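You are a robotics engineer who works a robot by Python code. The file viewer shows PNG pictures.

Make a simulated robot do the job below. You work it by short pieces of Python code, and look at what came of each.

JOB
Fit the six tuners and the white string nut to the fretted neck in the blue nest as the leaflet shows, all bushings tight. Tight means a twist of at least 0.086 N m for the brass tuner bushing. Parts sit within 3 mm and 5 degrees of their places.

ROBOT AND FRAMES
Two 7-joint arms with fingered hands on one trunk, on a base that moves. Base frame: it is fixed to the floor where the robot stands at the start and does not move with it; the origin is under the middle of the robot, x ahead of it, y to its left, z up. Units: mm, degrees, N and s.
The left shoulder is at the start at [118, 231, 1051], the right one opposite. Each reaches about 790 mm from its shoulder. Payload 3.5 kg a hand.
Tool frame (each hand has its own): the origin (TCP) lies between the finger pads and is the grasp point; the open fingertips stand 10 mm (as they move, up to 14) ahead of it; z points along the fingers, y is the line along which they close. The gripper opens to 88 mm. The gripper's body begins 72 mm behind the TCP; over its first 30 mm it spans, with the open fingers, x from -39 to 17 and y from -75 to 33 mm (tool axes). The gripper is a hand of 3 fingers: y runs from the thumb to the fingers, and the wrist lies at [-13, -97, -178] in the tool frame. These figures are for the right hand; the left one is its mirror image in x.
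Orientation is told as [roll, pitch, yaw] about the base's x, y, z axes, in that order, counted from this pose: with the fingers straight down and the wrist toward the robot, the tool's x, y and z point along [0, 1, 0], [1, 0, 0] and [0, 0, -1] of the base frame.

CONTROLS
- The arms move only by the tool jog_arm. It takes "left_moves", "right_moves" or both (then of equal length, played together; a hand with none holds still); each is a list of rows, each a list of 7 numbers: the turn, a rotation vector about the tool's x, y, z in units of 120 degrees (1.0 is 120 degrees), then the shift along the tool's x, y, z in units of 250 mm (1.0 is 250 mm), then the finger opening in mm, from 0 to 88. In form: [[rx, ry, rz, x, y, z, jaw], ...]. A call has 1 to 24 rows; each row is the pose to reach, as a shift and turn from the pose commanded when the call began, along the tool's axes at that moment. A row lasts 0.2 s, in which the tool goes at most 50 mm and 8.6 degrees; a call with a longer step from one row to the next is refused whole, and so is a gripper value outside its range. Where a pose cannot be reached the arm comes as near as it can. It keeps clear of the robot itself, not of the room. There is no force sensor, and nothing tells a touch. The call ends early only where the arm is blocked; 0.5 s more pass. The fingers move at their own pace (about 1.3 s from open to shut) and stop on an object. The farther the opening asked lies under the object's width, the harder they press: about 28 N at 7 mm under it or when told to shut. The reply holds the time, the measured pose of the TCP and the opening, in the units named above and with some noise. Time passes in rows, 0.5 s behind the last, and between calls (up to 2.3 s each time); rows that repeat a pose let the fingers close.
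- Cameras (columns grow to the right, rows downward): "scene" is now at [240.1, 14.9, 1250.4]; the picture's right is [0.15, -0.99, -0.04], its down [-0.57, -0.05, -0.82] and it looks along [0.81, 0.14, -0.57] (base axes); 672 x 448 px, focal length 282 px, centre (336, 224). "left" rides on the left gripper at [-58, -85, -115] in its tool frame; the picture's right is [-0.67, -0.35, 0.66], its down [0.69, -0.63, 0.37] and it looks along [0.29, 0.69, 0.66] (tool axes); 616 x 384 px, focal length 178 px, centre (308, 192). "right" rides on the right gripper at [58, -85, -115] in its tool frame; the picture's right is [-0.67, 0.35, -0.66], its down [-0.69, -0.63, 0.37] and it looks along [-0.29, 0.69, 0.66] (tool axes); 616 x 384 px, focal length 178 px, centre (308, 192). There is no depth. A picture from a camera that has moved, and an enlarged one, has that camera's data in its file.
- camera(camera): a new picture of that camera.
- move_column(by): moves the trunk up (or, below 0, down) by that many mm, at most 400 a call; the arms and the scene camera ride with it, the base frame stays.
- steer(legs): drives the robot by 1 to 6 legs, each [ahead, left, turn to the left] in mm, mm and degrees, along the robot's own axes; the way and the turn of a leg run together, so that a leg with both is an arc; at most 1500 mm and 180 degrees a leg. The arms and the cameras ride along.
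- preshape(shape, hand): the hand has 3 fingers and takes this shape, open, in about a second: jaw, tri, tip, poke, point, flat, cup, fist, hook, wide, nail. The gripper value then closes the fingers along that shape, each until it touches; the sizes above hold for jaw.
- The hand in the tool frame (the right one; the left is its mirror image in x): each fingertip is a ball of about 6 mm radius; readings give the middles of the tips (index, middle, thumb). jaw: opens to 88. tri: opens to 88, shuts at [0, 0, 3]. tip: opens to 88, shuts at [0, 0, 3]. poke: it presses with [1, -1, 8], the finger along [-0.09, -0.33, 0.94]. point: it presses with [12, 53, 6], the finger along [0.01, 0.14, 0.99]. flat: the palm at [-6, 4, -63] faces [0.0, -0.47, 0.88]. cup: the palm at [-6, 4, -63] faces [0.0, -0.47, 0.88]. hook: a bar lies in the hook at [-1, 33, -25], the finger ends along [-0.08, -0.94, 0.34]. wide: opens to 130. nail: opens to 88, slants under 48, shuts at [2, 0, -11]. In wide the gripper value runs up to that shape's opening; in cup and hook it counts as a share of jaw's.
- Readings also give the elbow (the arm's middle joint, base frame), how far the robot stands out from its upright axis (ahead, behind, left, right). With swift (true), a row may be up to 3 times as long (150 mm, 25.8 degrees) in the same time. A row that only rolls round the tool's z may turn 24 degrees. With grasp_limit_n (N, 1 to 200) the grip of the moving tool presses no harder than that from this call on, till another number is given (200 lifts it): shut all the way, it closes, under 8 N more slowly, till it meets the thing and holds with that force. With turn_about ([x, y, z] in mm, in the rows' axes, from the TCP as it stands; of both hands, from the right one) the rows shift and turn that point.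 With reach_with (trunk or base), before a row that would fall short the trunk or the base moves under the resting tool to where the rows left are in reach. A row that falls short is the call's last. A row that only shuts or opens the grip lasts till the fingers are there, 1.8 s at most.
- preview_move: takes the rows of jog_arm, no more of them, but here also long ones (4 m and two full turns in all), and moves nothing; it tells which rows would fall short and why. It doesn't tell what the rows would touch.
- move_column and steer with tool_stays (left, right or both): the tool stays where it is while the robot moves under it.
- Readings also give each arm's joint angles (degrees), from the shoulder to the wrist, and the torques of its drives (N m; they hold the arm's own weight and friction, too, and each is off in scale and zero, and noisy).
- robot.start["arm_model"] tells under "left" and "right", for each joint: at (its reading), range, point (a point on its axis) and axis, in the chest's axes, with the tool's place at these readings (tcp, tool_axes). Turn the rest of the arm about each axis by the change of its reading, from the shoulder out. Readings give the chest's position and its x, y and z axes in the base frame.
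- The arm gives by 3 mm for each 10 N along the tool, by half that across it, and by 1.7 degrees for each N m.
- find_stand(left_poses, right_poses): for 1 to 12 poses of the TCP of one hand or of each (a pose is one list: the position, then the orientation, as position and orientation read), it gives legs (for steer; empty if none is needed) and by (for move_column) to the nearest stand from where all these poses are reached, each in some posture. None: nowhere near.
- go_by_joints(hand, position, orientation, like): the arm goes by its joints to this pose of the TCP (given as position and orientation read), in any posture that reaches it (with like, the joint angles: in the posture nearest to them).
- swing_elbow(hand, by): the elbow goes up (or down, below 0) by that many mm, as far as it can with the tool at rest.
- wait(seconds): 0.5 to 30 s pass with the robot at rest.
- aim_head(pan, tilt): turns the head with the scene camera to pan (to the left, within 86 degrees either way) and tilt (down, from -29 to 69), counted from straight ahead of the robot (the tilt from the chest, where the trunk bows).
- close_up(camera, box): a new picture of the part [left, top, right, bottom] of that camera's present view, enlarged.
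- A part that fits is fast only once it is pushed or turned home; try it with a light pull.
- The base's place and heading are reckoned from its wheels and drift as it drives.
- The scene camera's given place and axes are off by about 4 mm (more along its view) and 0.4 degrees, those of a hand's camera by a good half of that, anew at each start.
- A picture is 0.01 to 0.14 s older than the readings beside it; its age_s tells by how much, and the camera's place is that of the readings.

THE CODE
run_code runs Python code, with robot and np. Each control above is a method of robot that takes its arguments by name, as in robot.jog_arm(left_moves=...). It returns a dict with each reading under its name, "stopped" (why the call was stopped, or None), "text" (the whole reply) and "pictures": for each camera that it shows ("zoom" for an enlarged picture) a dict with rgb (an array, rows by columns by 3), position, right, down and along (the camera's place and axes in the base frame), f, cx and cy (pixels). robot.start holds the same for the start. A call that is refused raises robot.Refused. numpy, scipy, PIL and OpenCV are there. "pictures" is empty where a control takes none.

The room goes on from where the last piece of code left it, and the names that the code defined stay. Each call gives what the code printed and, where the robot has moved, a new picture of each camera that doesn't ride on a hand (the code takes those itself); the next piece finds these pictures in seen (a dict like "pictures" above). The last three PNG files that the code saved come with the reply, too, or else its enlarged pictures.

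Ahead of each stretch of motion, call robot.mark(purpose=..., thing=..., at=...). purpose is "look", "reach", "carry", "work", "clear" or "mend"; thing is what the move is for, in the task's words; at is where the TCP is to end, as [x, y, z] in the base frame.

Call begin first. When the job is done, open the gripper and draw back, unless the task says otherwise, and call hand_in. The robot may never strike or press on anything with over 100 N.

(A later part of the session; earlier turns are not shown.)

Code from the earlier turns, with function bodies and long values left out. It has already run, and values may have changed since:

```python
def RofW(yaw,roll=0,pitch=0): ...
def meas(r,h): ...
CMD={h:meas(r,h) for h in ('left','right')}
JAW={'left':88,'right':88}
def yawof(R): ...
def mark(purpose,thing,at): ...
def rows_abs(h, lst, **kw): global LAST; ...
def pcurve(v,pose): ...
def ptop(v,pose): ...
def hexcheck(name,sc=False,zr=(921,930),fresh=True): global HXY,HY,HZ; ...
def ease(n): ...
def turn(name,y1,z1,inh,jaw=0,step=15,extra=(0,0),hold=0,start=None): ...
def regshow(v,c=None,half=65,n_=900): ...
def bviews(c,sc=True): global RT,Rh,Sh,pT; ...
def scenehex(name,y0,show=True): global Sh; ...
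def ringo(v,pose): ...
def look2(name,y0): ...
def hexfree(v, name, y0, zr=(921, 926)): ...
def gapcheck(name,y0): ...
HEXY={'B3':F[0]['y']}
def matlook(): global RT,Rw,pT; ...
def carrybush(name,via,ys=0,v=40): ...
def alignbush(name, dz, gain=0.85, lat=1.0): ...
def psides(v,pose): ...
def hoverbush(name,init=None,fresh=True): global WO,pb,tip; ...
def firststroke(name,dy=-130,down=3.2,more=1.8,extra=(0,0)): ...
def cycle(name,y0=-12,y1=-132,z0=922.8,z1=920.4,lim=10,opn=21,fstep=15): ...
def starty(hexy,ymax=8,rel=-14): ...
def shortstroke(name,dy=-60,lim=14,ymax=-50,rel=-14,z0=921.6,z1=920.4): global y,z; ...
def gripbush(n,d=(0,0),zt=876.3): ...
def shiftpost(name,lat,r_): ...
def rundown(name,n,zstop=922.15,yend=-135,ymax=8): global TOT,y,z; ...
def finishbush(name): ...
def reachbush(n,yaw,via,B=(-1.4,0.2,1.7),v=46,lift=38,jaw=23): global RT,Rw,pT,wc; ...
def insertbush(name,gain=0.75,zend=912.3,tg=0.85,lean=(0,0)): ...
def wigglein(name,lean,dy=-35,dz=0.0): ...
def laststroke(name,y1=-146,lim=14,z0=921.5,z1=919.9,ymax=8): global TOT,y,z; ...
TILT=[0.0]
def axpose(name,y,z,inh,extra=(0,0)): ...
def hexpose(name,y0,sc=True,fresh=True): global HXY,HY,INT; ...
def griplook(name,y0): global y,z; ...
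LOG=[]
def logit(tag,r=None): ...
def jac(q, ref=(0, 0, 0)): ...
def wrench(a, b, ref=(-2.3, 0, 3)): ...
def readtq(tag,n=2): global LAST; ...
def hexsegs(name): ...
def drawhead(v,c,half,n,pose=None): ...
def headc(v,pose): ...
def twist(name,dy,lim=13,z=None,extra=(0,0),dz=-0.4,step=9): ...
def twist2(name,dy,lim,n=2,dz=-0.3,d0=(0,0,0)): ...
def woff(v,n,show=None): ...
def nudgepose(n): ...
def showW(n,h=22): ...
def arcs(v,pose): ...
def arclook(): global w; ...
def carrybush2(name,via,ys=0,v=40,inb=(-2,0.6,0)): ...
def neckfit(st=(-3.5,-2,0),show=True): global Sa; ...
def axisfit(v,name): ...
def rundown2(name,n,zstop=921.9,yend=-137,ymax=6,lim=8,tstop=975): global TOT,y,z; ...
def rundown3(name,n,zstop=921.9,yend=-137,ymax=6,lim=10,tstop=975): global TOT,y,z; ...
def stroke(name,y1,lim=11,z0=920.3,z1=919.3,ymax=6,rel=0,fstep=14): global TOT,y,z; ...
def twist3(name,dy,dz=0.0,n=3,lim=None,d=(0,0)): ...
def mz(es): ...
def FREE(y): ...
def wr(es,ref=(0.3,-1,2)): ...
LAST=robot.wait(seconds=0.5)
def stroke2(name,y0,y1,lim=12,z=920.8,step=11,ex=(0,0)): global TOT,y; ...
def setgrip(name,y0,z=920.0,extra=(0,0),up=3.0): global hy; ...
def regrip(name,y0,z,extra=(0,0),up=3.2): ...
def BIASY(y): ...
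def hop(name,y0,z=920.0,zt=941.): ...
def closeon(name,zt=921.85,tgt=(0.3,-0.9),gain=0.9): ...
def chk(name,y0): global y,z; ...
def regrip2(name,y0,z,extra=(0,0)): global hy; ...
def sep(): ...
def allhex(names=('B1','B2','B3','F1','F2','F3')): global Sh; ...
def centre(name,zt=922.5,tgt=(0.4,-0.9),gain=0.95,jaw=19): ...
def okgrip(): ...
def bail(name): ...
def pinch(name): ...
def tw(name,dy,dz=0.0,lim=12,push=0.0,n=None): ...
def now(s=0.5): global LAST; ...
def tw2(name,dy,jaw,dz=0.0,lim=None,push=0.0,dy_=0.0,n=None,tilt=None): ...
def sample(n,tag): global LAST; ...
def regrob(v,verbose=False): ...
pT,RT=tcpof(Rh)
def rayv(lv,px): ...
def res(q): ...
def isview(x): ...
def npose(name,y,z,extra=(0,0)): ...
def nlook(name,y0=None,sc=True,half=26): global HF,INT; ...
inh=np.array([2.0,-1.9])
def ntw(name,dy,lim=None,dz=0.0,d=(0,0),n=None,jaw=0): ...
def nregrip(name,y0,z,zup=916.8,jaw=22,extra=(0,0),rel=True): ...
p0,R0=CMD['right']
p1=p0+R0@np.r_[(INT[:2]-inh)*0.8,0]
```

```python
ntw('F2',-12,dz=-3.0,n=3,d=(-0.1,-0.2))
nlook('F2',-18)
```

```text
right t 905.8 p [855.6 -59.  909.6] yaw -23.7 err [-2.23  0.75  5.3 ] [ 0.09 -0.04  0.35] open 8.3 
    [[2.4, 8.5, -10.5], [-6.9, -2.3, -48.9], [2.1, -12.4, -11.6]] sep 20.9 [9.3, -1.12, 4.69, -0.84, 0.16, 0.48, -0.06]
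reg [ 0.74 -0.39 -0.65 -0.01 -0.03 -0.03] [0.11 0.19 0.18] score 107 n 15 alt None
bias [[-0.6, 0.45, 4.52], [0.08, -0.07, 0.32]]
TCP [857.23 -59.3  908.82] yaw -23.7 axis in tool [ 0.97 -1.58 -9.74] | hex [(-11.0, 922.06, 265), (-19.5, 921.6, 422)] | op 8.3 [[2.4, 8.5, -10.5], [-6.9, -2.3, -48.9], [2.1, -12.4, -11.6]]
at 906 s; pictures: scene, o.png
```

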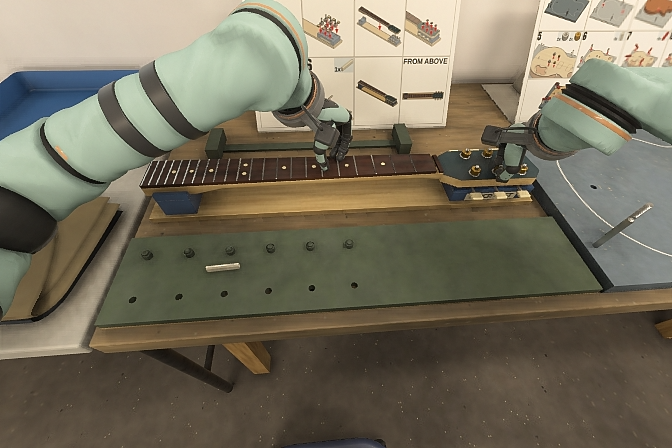

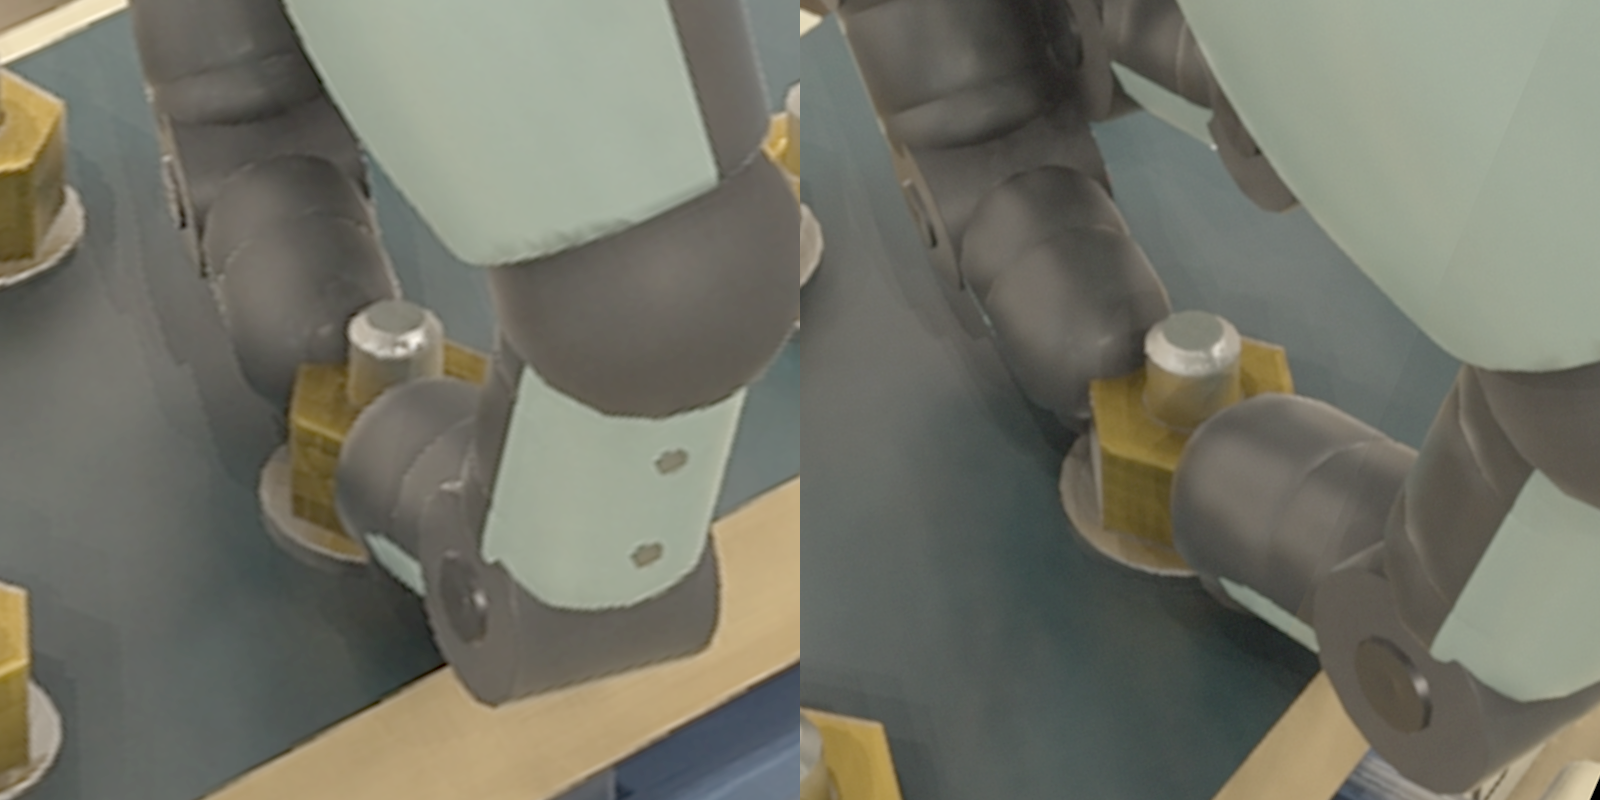

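```python
ntw('F2',-14,lim=12,d=(-0.2,0))
T1=sample(3,'F2 nhold')
nlook('F2',-25)
```

```text
right t 906.6 p [855.56 -59.31 909.  ] yaw -37.9 err [-1.64  0.64  4.7 ] [ 0.02 -0.14  0.05] open 7.5 
    [[3.9, 8.0, -10.4], [-6.5, -1.2, -49.3], [2.1, -12.4, -11.6]] sep 20.4 [10.44, -0.88, 4.42, -0.08, 0.49, 0.13, 0.01]
F2 nhold mean [ 9.792 -0.942  4.51  -0.028  0.552  0.225 -0.062] sd [0.433 0.132 0.083 0.27  0.045 0.068 0.05 ]
    [[3.9, 8.0, -10.4], [1.8, -11.6, -12.0]] sep 19.6 op 6.9 z [855.5 -59.2 909.1]
reg [ 0.68 -0.29  0.16  0.09 -0.04 -0.09] [0.13 0.16 0.15] score 108 n 14 alt (24, array([-0.5,  0.8,  0.5]))
bias [[-1.04, -0.34, 4.34], [-0.19, -0.08, -0.05]]
TCP [856.16 -60.29 908.64] yaw -38.0 axis in tool [ 1.87 -1.49 -9.93] | hex [(-11.0, 921.5, 110), (-33.0, 921.67, 373)] | op 6.9 [[3.9, 8.0, -10.4], [-6.5, -1.2, -49.3], [1.8, -11.6, -12.0]]
at 908 s; pictures: scene, o.png
```

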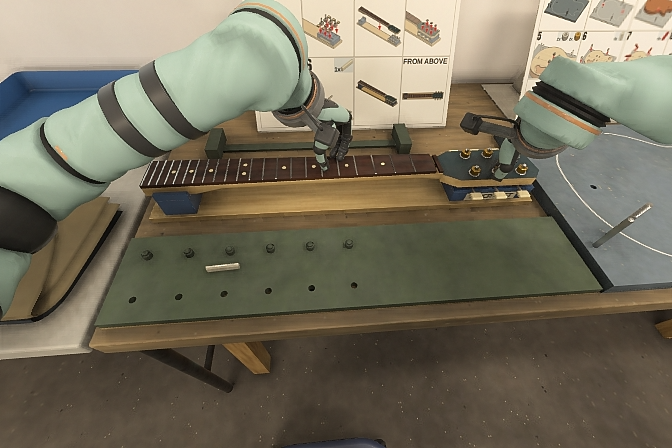

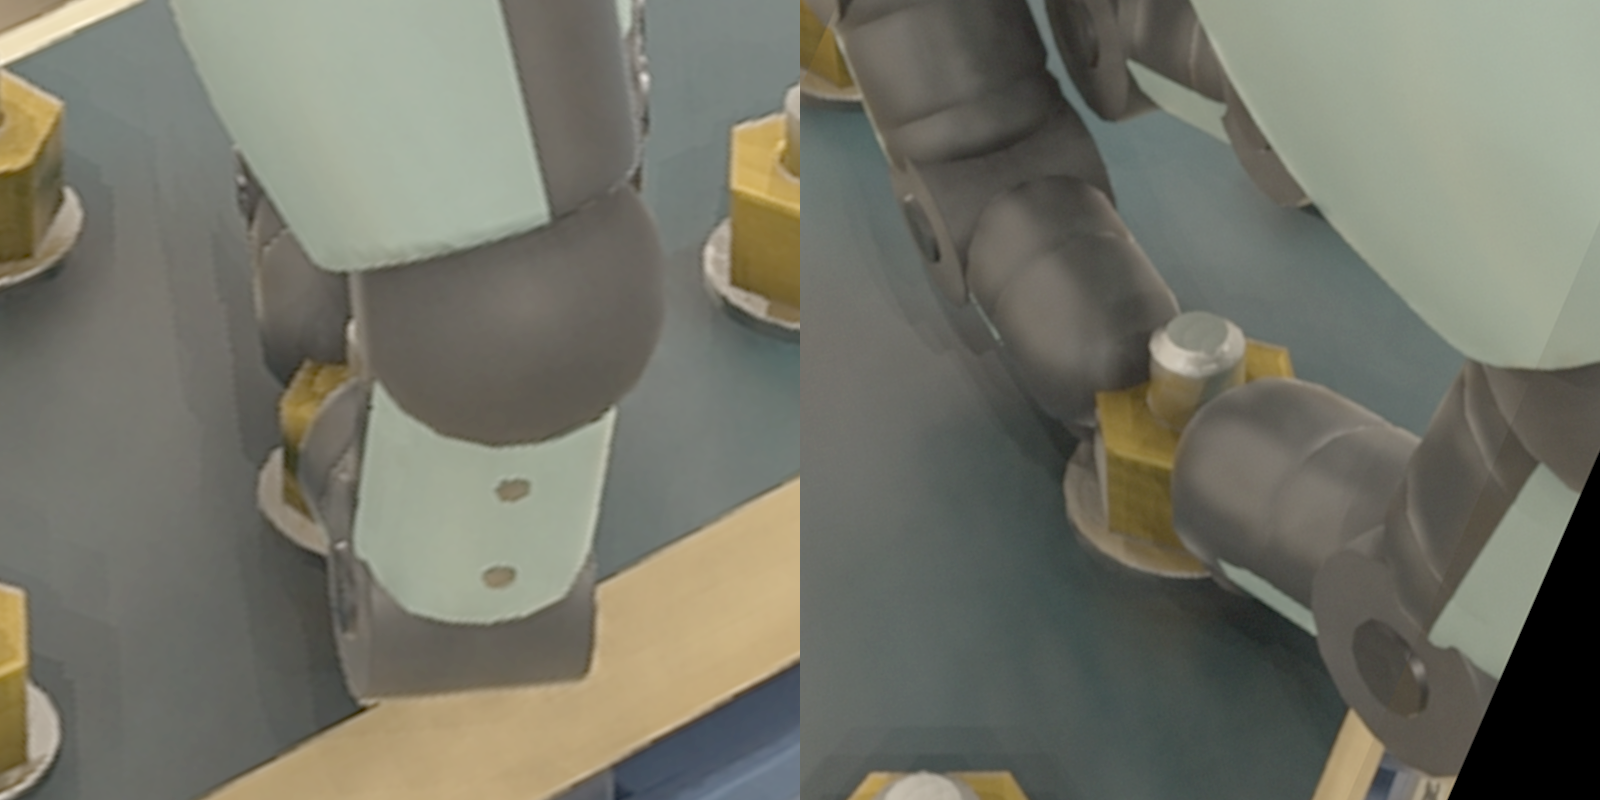

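```python
ntw('F2',-14,d=(0,0.1))
T2=sample(2,'F2 nhold')
nlook('F2',-42)
```

```text
right t 908.8 p [855.03 -59.21 909.  ] yaw -51.9 err [-1.75  0.68  4.7 ] [ 0.26 -0.17  0.16] open 6.6 
    [[3.9, 8.0, -10.4], [-6.5, -1.2, -49.3], [1.8, -11.6, -12.0]] sep 19.6 [10.89, -0.18, 3.56, -1.27, 0.44, 0.64, -0.09]
F2 nhold mean [10.793 -0.193  3.983 -0.887  0.437  0.623 -0.09 ] sd [0.085 0.31  0.367 0.385 0.006 0.015 0.01 ]
    [[3.9, 8.0, -10.4], [1.8, -11.6, -12.0]] sep 19.6 op 6.6 z [855.  -59.3 909.1]
reg [-0.46 -0.71  0.16 -0.12 -0.05  0.01] [0.14 0.13 0.12] score 125 n 15 alt None
bias [[-1.35, -0.24, 4.7], [0.01, -0.21, -0.03]]
TCP [855.43 -60.13 909.01] yaw -52.0 axis in tool [ 1.88 -1.34 -9.54] | hex [(-14.5, 920.76, 120), (-46.5, 921.67, 375)] | op 6.6 [[3.9, 8.0, -10.4], [-6.5, -1.2, -49.3], [1.8, -11.6, -12.0]]
at 910 s; pictures: scene, o.png
```

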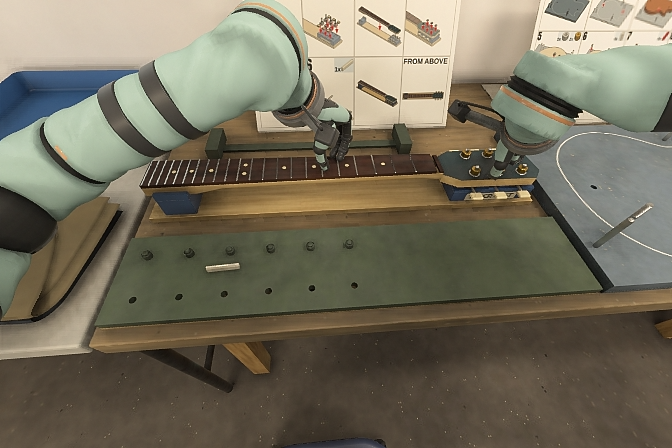

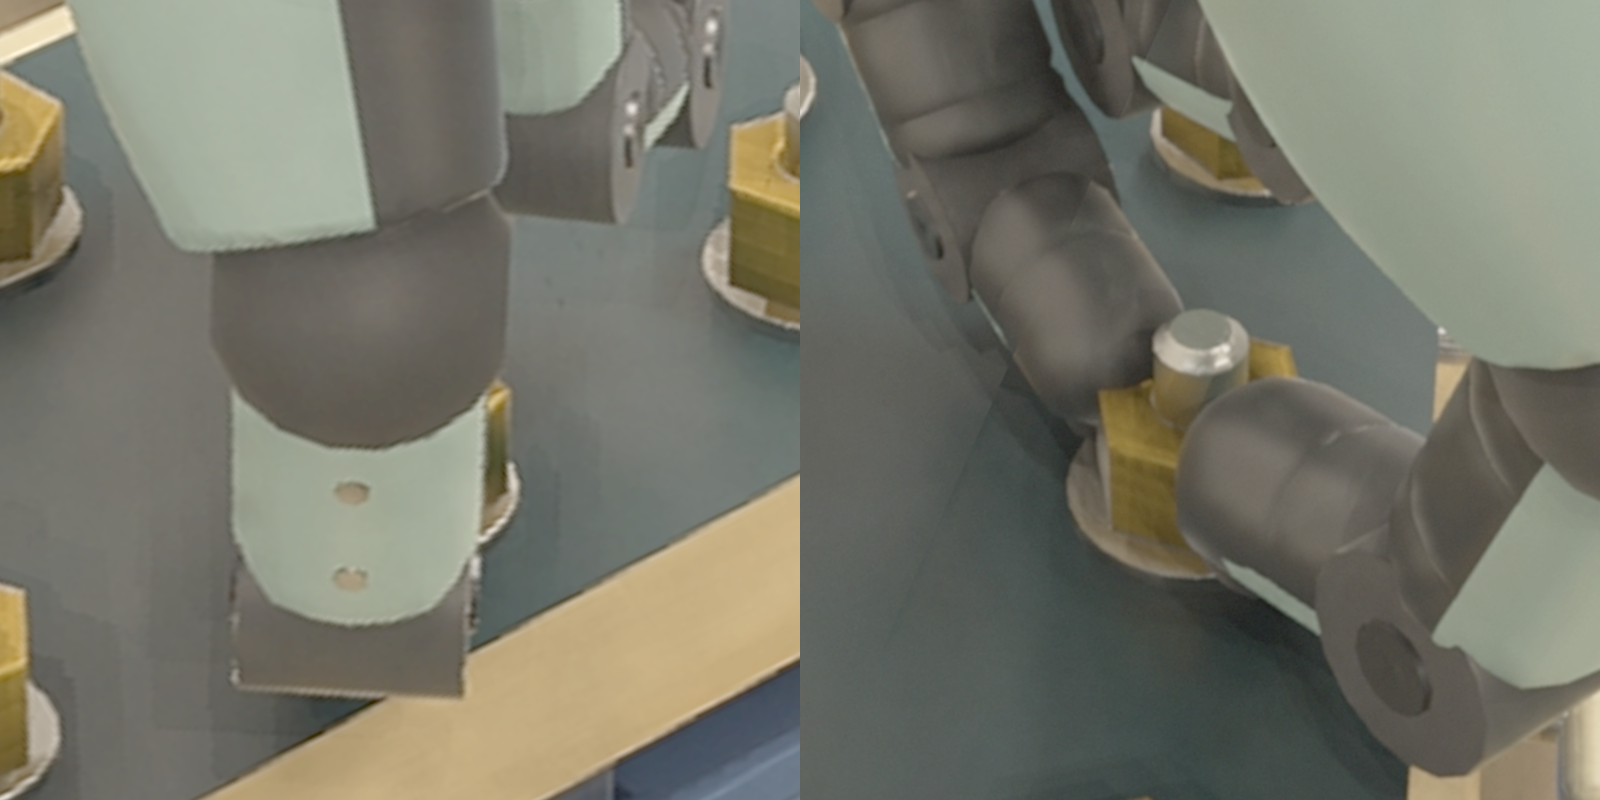

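```python
ntw('F2',-14,d=(0,0.2))
T3=sample(2,'F2 nhold')
nlook('F2',-58)
```

```text
right t 910.6 p [854.24 -59.36 907.6 ] yaw -65.6 err [-2.16  0.48  3.3 ] [0.01 0.22 0.34] open 6.6 
    [[3.9, 8.0, -10.4], [-6.5, -1.2, -49.3], [1.0, -10.6, -11.9]] sep 18.6 [11.24, -0.03, 4.8, -1.62, 0.16, 0.21, 0.06]
F2 nhold mean [11.543 -0.193  4.7   -1.567  0.1    0.103  0.017] sd [0.327 0.146 0.191 0.147 0.056 0.097 0.045]
    [[3.9, 8.0, -10.4], [1.0, -10.6, -11.9]] sep 18.6 op 6.6 z [854.2 -59.4 907.6]
reg [ 0.56 -1.42  0.94 -0.05 -0.03 -0.05] [0.14 0.1  0.1 ] score 129 n 13 alt (80, array([ 0.4, -1.9,  0.5]))
bias [[-1.44, -0.37, 4.19], [0.05, 0.23, 0.09]]
TCP [854.96 -60.22 908.49] yaw -65.9 axis in tool [  1.82  -1.66 -10.07] | hex [(-55.5, 921.7, 291), (-59.5, 921.71, 378)] | op 6.6 [[3.9, 8.0, -10.4], [-6.5, -1.2, -49.3], [1.0, -10.6, -11.9]]
at 912 s; pictures: scene, o.png
```

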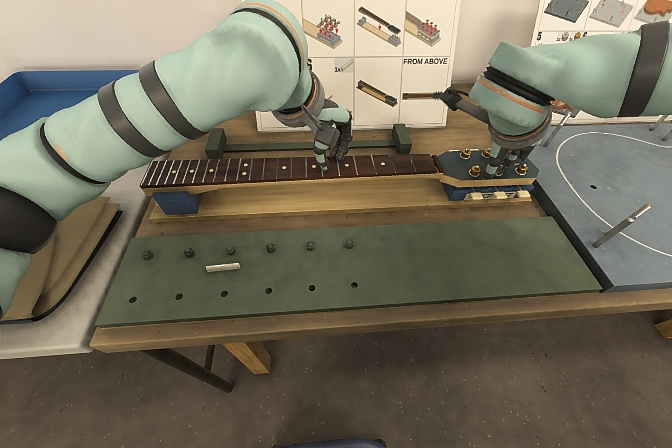

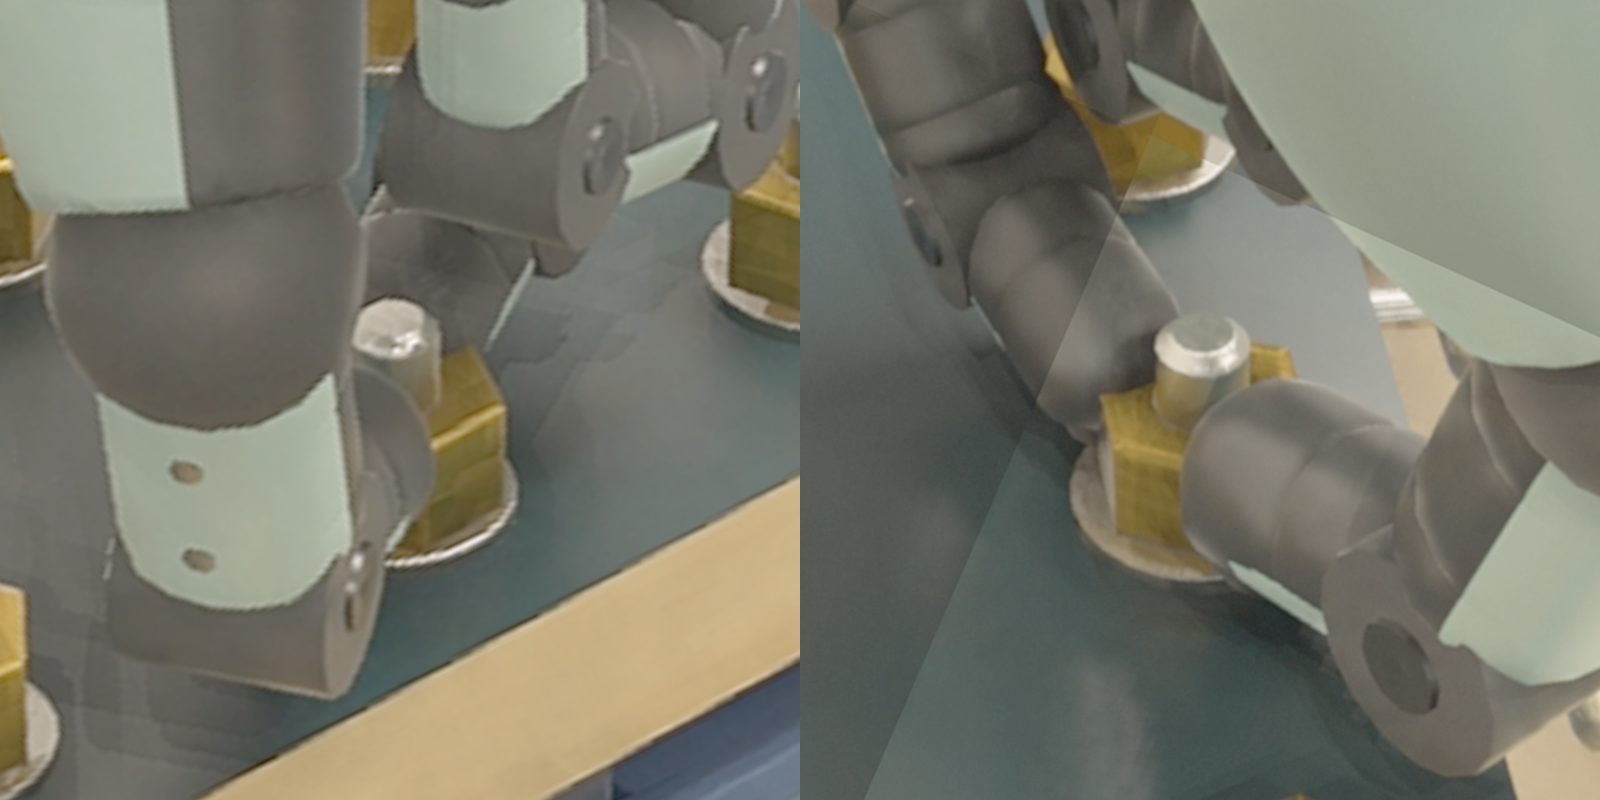

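```python
def nback(name,y0,z=907.4,jaw=19,extra=(0,0)):
    p0,R0=CMD['right'];ya=yawof(R0);rows=[(np.r_[p0[:2],z],R0,jaw)]
    n=max(2,int(np.ceil(abs(y0-ya)/14.)))
    for t in ease(n):
        p,R=npose(name,ya+(y0-ya)*t,z+0.8*np.sin(np.pi*t),extra);rows.append((p,R,jaw))
    mark('reach','brass tuner bushing',rows[-1][0]);rows_abs('right',rows,grasp_limit_n=6);logit(name+' nfree');print(LAST['right_joint torques'])
nback('F2',-2,extra=RofW(-2)[:2,0]*0.5)
nlook('F2',0)
```

```text
right t 913.1 p [856.2  -60.51 910.5 ] yaw -2.0 err [-2.27 -1.01  3.1 ] [-0.19  0.21  0.04] open 19.4 
[10.29, -1.52, 6.75, -2.13, -0.32, -0.28, 0.08]
reg [ 1.29 -0.49 -0.56  0.01  0.02 -0.06] [0.09 0.19 0.22] score 99 n 14 alt (64, array([-0.8,  0.1,  0.8]))
bias [[-1.04, -1.0, 2.32], [-0.19, 0.23, -0.02]]
TCP [857.43 -60.5  909.72] yaw -2.0 axis in tool [ 2.77 -1.41 -8.84] | hex [(1.5, 921.73, 464), (4.0, 922.0, 731)] | op 19.4 [[2.1, 15.7, -9.7], [-6.6, -3.7, -40.1], [0.9, -15.9, -11.7]]
at 913 s; pictures: scene, o.png
```

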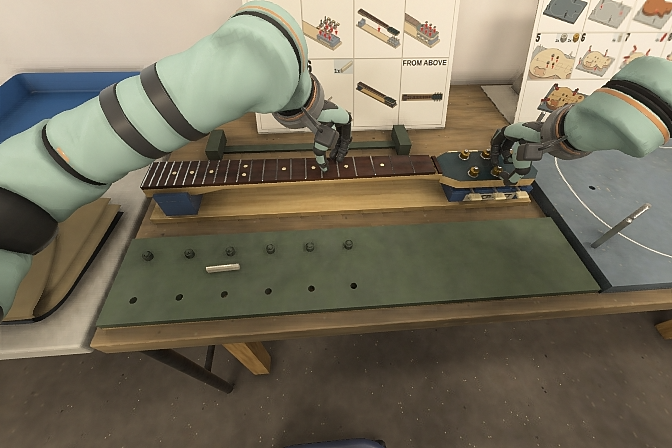

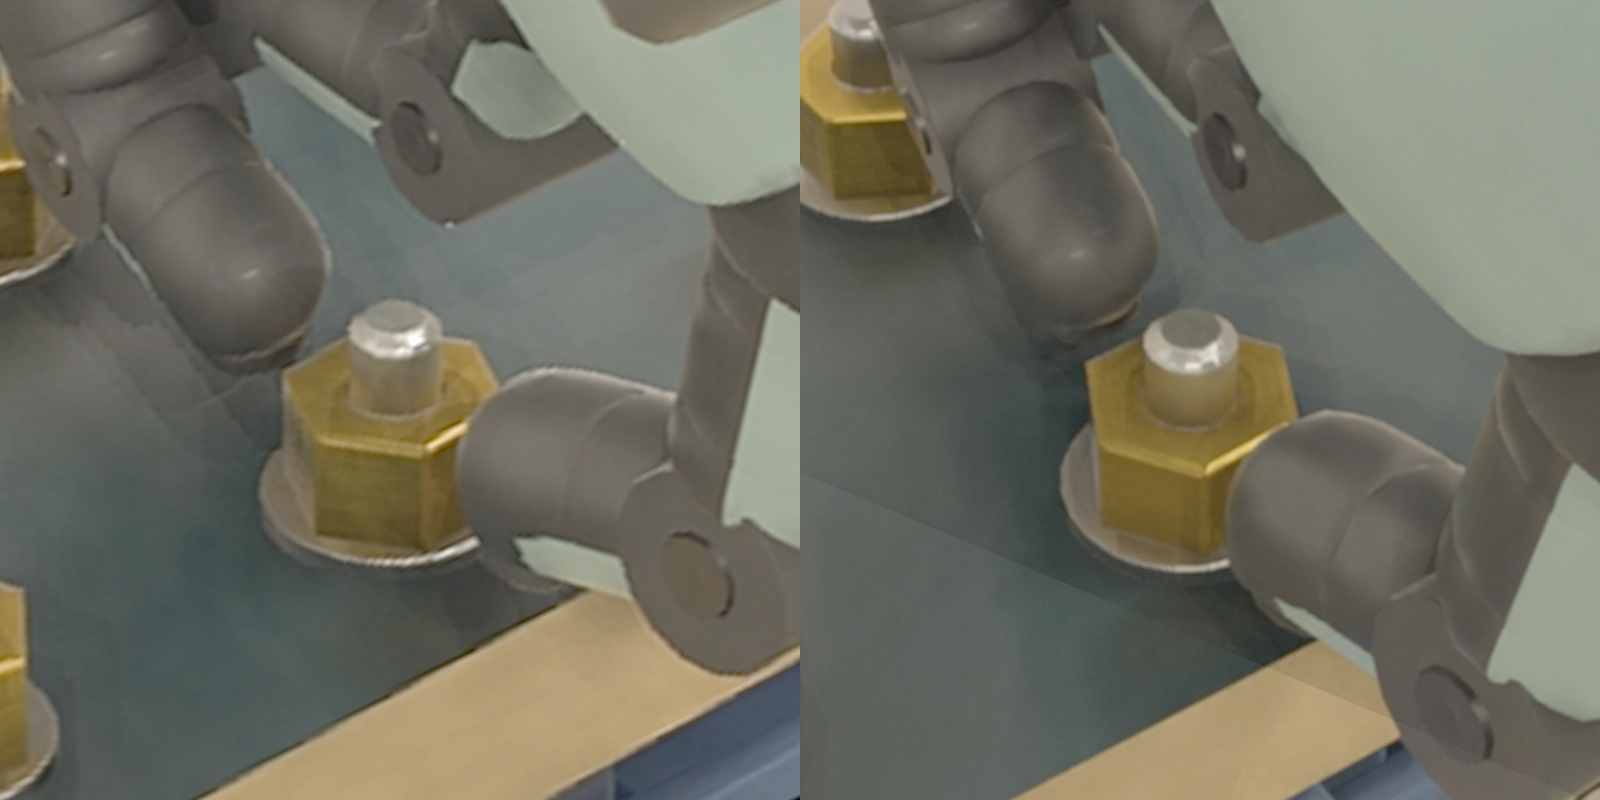

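```python
def nclose(name,zt=909.2,gain=0.8):
    p0,R0=CMD['right'];p1=p0+R0@np.r_[(INT[:2]-inh)*gain,0];p1[2]+=np.clip(zt-pT[2],-1.5,1.5)*0.8
    mark('work','brass tuner bushing',p1);j=JAW['right']
    rows_abs('right',[(p1,R0,j),(p1,R0,0)],grasp_limit_n=6);logit(name+' ngrip');t=LAST['right_fingertips']
    ok=sep()>18.3 and LAST['right_opening']>5 and meas(LAST,'right')[0][2]-p1[2]<4.2
    print('   closed',t,'sep %.1f'%sep(),'OK' if ok else 'BAD');return ok
HEXY['F2']=-118.;hexsegs('F2')
if nclose('F2'):
    ntw('F2',-12,dz=-3.0,n=3);G1=sample(2,'F2 nhold')
    ntw('F2',-18,lim=12);G2=sample(2,'F2 nhold')
nlook('F2',-20)
```

```text
right t 914.7 p [856.96 -60.26 908.8 ] yaw -2.1 err [-1.92 -1.36  1.8 ] [-0.09  0.2  -0.05] open 9.4 
   closed [[3.2, 8.8, -11.4], [-7.2, -2.7, -46.2], [1.5, -13.5, -12.8]] sep 22.3 OK
right t 915.7 p [855.79 -60.49 908.8 ] yaw -13.8 err [-2.78 -1.33  4.8 ] [ 0.24 -0.27  0.26] open 10.9 
    [[3.2, 9.6, -10.9], [-7.3, -2.2, -49.0], [1.3, -12.9, -12.6]] sep 22.5 [7.37, -1.68, 4.35, -0.26, 0.49, 0.0, 0.01]
F2 nhold mean [ 8.007 -1.553  4.37  -0.023  0.44  -0.097  0.02 ] sd [0.573 0.163 0.02  0.212 0.062 0.084 0.017]
    [[3.2, 9.6, -10.9], [1.3, -12.9, -12.6]] sep 22.5 op 10.9 z [855.9 -60.5 908.8]
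right t 917.6 p [856.54 -59.63 908.3 ] yaw -31.7 err [-1.43 -0.3   4.3 ] [-0.17  0.11  0.34] open 8.2 
    [[2.6, 8.2, -13.0], [-7.3, -2.2, -49.0], [0.7, -10.8, -11.8]] sep 19.0 [8.18, -0.75, 3.35, -0.4, 0.64, 0.84, -0.06]
F2 nhold mean [ 8.09  -0.833  3.187 -0.19   0.713  0.833 -0.087] sd [0.082 0.153 0.233 0.185 0.064 0.006 0.046]
    [[2.8, 8.0, -11.6], [0.7, -10.8, -11.8]] sep 18.8 op 7.3 z [856.5 -59.5 908.5]
reg [ 0.62 -0.28 -0.32  0.02 -0.02 -0.03] [0.12 0.17 0.17] score 106 n 14 alt (88, array([0. , 0.2, 0.2]))
bias [[-0.62, -0.04, 4.41], [-0.2, 0.0, 0.21]]
TCP [857.34 -59.37 908.4 ] yaw -31.8 axis in tool [  0.64  -1.8  -10.17] | hex [(-11.0, 921.06, 166), (-15.5, 921.52, 323)] | op 7.3 [[2.8, 8.0, -11.6], [-7.3, -2.2, -49.0], [0.7, -10.8, -11.8]]
at 919 s; pictures: scene, o.png
```

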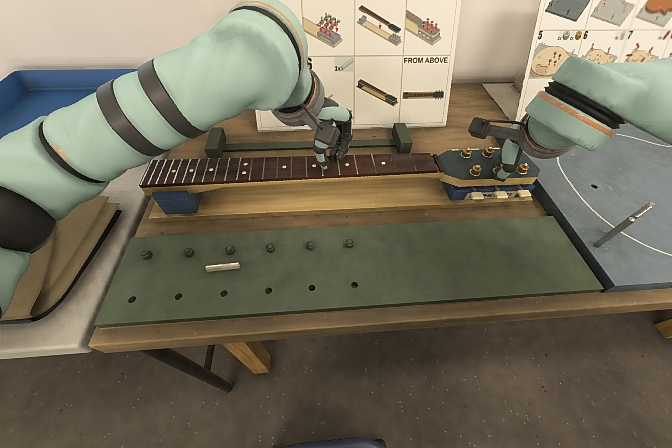

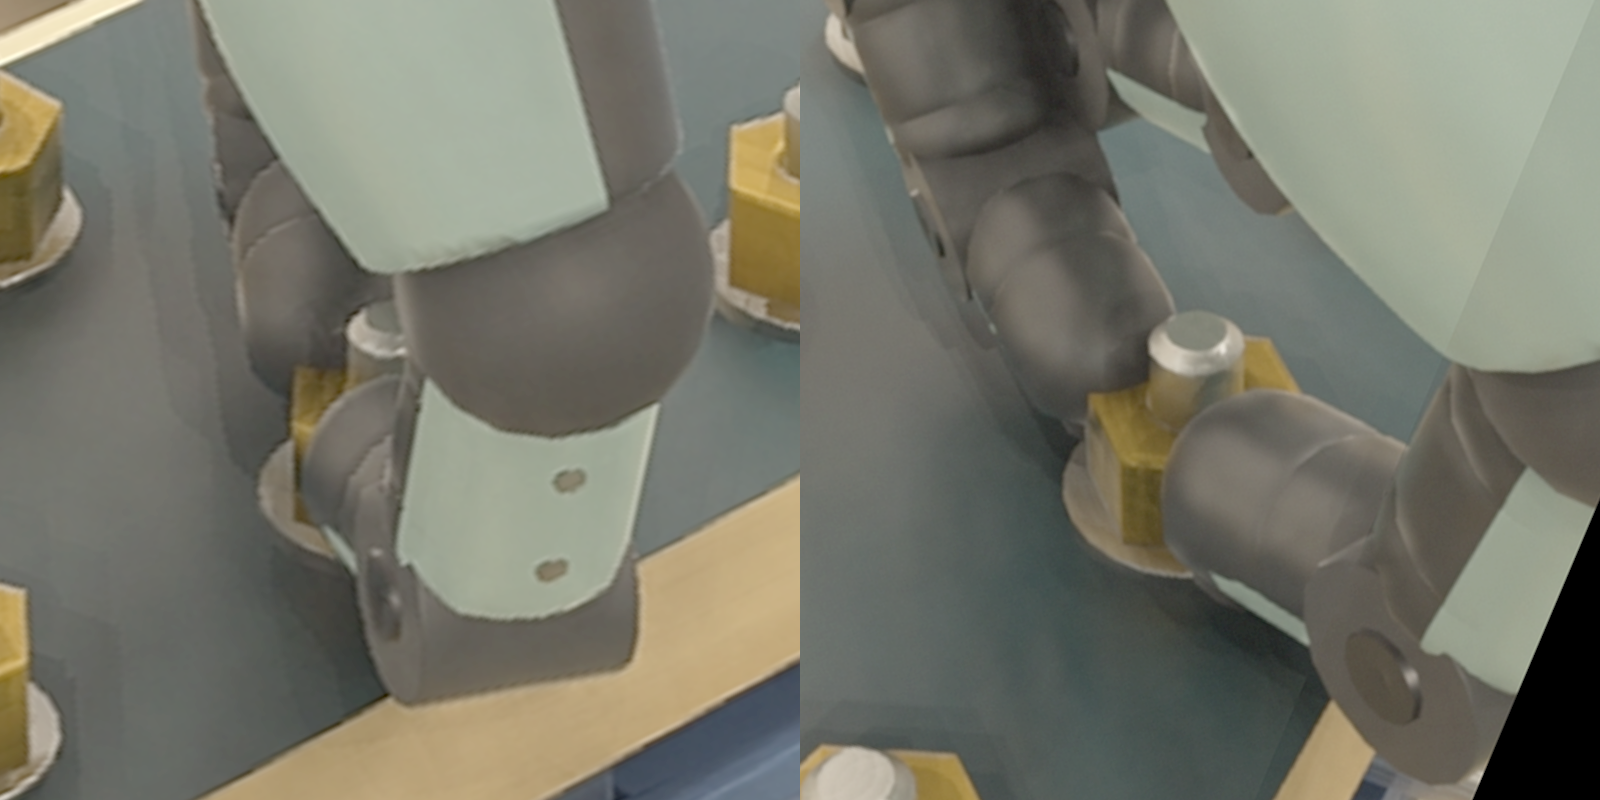

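```python
ntw('F2',-10,d=(-0.3,0));G3=sample(3,'F2 nhold')
nlook('F2',-22)
```

```text
right t 919.2 p [856.66 -59.2  908.5 ] yaw -41.3 err [-0.74  0.33  4.5 ] [-0.06 -0.22  0.65] open 7.2 
    [[2.8, 8.0, -11.6], [-7.3, -2.2, -49.0], [-0.1, -11.3, -11.7]] sep 19.3 [8.11, -0.84, 3.14, 0.0, 0.92, 0.73, -0.14]
F2 nhold mean [ 8.062 -0.712  3.18   0.258  0.945  0.748 -0.103] sd [0.123 0.327 0.082 0.19  0.021 0.054 0.035]
    [[2.8, 8.0, -11.6], [0.8, -10.8, -12.2]] sep 18.8 op 7.2 z [856.6 -59.4 908.5]
reg [ 0.69  0.24  0.48  0.04 -0.01  0.01] [0.14 0.16 0.15] score 105 n 13 alt (96, array([ 0.7, -0.3, -0.1]))
bias [[-0.22, 0.45, 4.53], [-0.17, -0.09, 0.36]]
TCP [857.18 -59.08 908.53] yaw -41.6 axis in tool [  0.17  -1.56 -10.03] | hex [(-20.5, 922.5, 86), (-21.5, 921.53, 320)] | op 7.2 [[2.8, 8.0, -11.6], [-7.3, -2.2, -49.0], [0.8, -10.8, -12.2]]
at 921 s; pictures: scene, o.png
```

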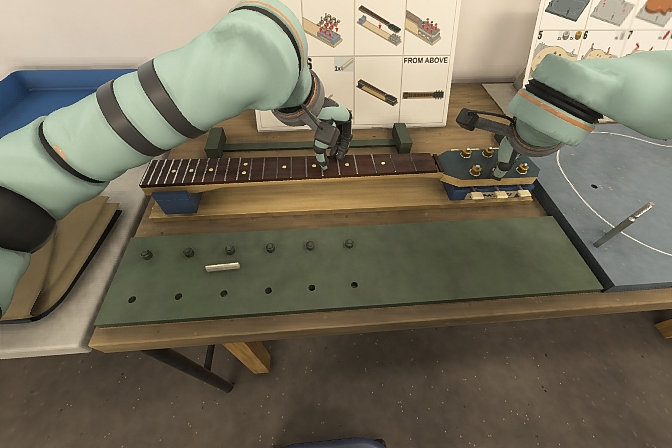

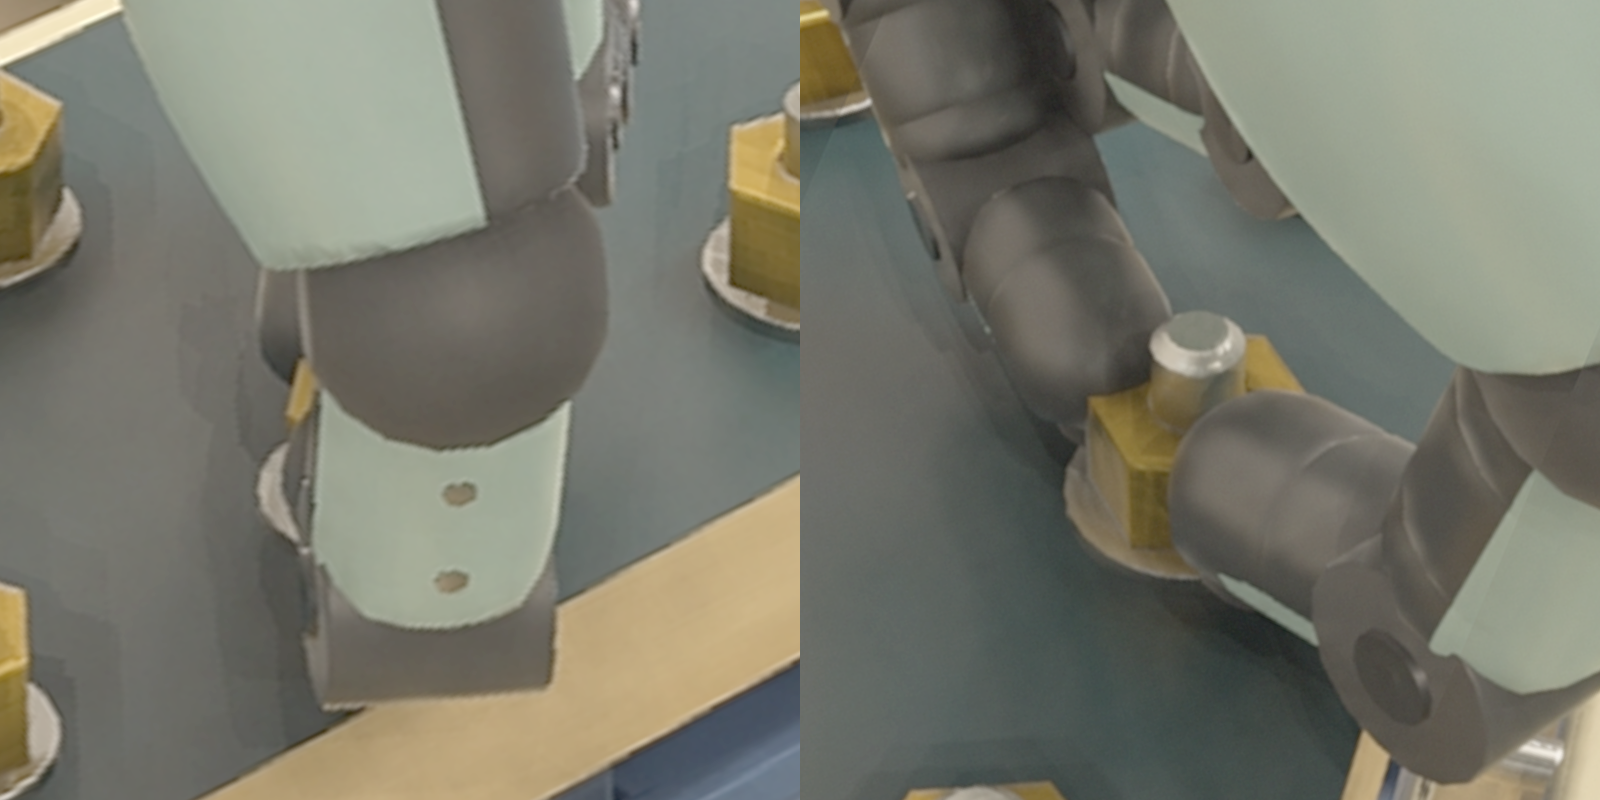

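```python
def FREE2(y,name='F2'):
    E=[e for e in LOG if e['tag'].startswith(name) and any(k in e['tag'] for k in ('free','base','ease'))]
    ys=np.array([yawof(e['R']) for e in E])/40+1;T=np.array([e['t'] for e in E]);nl=np.array(['nfree' in e['tag'] for e in E])*1.0
    A=np.c_[np.ones(len(ys)),ys,ys**2,nl];c=np.linalg.solve(A.T@A+np.diag([0,0.01,0.3,1.0]),A.T@T);x=y/40+1
    t=np.array([1,x,x*x,1])@c;t[6]=np.mean([e['t'][6] for e in LOG if any(k in e['tag'] for k in ('free','base','ease'))])
    return [dict(t=t)],(T-A@c).std(0)
def wr2(es,name='F2',ref=(2,-2,-9)):
    fr,_=FREE2(yawof(es[0]['R']),name);w,r=wrench(es,fr,ref=ref);return w.round(3),r.round(2)
print(FREE2(-30),len([e for e in LOG if any(k in e['tag'] for k in ('free','base','ease'))]))
for nm,g in (('T1',T1),('T2',T2),('T3',T3),('G1',G1),('G2',G2),('G3',G3)):
    print(nm,round(yawof(g[0]['R'])),len(g),*wr2(g))
print(jac(G3[0]['q'],(2,-2,-9)).round(3))
```

```text
([{'t': array([11.61578997, -0.92275704,  6.12064956, -1.86628526, -0.39186072, -0.17396261,  0.02097561])}], array([0.23212308, 0.27085573, 0.1863342 , 0.29447937, 0.04774064, 0.05612035, 0.03650395])) 41
T1 -38 4 [-1.228 -3.697  4.03  -0.001  0.001  0.032] [-0.12  0.4   0.01  0.24 -0.04 -0.    0.  ]
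T2 -52 3 [-4.124 -1.677  2.937 -0.001  0.     0.051] [ 0.04 -0.   -0.08  0.14 -0.03  0.    0.  ]
T3 -66 3 [-0.37  -0.314  4.415 -0.     0.001  0.059] [-0.2   0.33  0.19  0.18 -0.02 -0.    0.  ]
G1 -14 3 [ 2.175 -1.447  6.83  -0.001  0.002  0.023] [-0.19  0.74 -0.03  0.14 -0.   -0.02  0.  ]
G2 -32 3 [-4.175 -3.738  5.599 -0.002 -0.001  0.118] [-0.19 -0.42  0.1   0.15 -0.06  0.02  0.  ]
G3 -42 4 [-3.937 -3.778  6.766 -0.002  0.     0.102] [-0.38  0.02  0.22  0.25 -0.07  0.01  0.  ]
[[ 0.196  0.028 -0.427 -0.658  0.709 -0.255]
 [-0.263  0.187 -0.054  0.135  0.444  0.886]
 [ 0.278 -0.055 -0.303 -0.263  0.878 -0.4  ]
 [ 0.003 -0.338  0.12   0.31  -0.316 -0.897]
 [-0.049 -0.152  0.09   0.931 -0.091  0.354]
 [-0.151 -0.012  0.02   0.153 -0.38   0.912]
 [ 0.026  0.012 -0.009 -0.     0.602  0.799]]
at 921 s; pictures: none, as the robot has not moved
```

```python
ntw('F2',-10,d=(-0.5,0),lim=14);G4=sample(3,'F2 nhold');print(*wr2(G4))
nlook('F2',-27)
```

```text
right t 921.5 p [853.8  -59.14 908.2 ] yaw -51.6 err [-2.87  0.58  4.2 ] [ 0.14 -0.02  0.45] open 7.7 
    [[5.2, 8.5, -12.8], [-7.3, -2.2, -49.0], [0.8, -10.8, -12.2]] sep 19.3 [9.63, -1.43, 3.88, 0.44, 0.98, 0.36, -0.04]
F2 nhold mean [ 9.405 -1.14   4.11   0.482  1.032  0.305 -0.062] sd [0.181 0.202 0.239 0.158 0.041 0.042 0.04 ]
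    [[5.2, 8.5, -12.8], [0.8, -10.8, -12.2]] sep 19.3 op 7.6 z [853.7 -59.2 908.3]
[-1.568 -4.709  6.862 -0.001  0.001  0.089] [-0.2   0.49  0.13  0.25 -0.03 -0.    0.  ]
reg [ 1.23 -0.62  0.62  0.03 -0.02 -0.07] [0.14 0.13 0.13] score 126 n 3 alt (113, array([ 1.5, -0.9,  0.2]))
bias [[-1.26, -0.02, 4.3], [0.17, -0.04, 0.38]]
TCP [855.4  -59.74 908.3 ] yaw -51.6 axis in tool [  1.68  -1.03 -10.24] | hex [(-60.0, 920.7, 0), (-23.0, 921.76, 346)] | op 7.6 [[5.2, 8.5, -12.8], [-7.3, -2.2, -49.0], [0.8, -10.8, -12.2]]
at 923 s; pictures: scene, o.png
```

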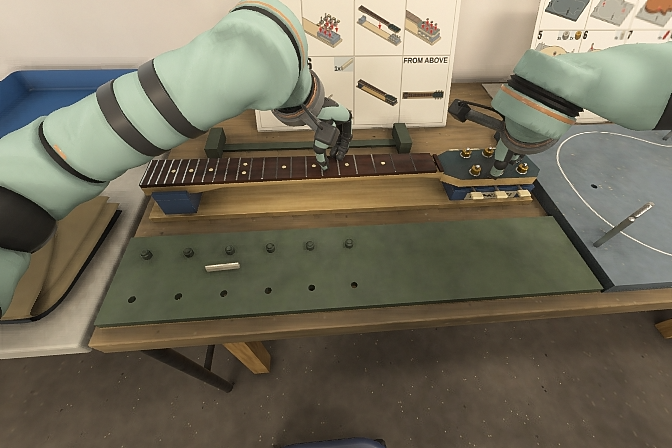

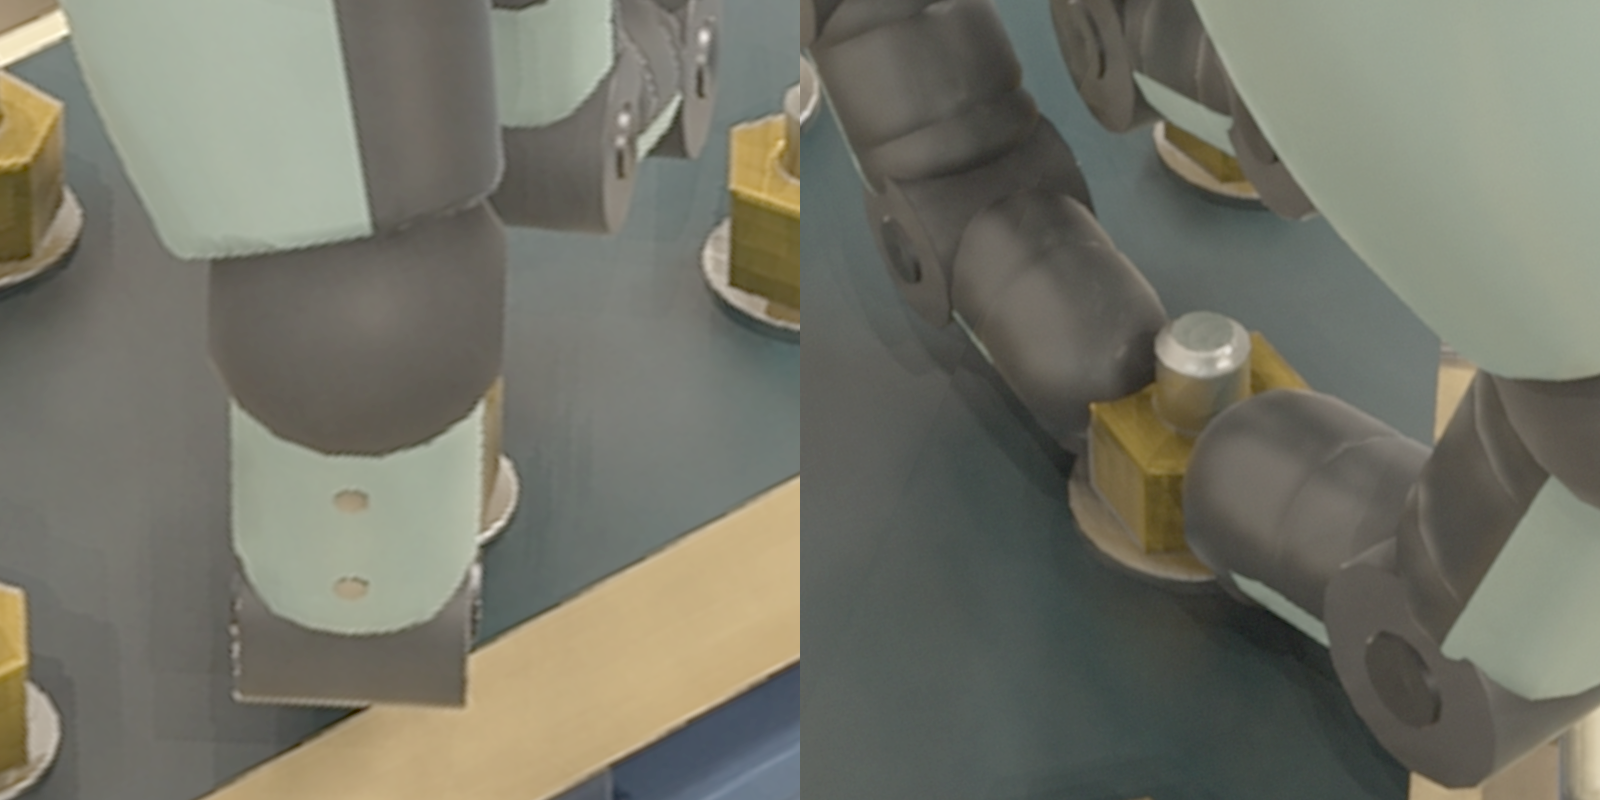

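```python
nback('F2',-22,z=907.2,extra=RofW(-22)[:2,0]*0.5)
FB2=sample(3,'F2 nfree')
nlook('F2',-24)
```

```text
right t 924.2 p [857.47 -61.29 909.1 ] yaw -21.9 err [-0.6  -1.39  1.9 ] [-0.22 -0.02  0.04] open 18.3 
[12.17, -0.45, 6.53, -1.37, -0.35, -0.2, 0.05]
F2 nfree mean [11.47  -0.91   6.392 -1.675 -0.395 -0.183  0.035] sd [0.512 0.36  0.155 0.221 0.041 0.017 0.024]
    [[2.7, 15.8, -9.9], [2.6, -15.9, -11.4]] sep 31.7 op 19.0 z [857.3 -61.4 909.2]
reg [ 0.81  0.49 -0.01  0.01 -0.02 -0.02] [0.11 0.19 0.18] score 107 n 14 alt (15, array([0.1, 0.8, 0.7]))
bias [[-0.35, -0.24, 2.04], [-0.12, -0.07, -0.07]]
TCP [857.72 -60.14 909.24] yaw -22.1 axis in tool [ 1.59 -2.32 -9.35] | hex [(-24.5, 921.93, 395), (-20.0, 921.97, 707)] | op 19.0 [[2.7, 15.8, -9.9], [-7.7, -3.1, -39.9], [2.6, -15.9, -11.4]]
at 926 s; pictures: scene, o.png
```

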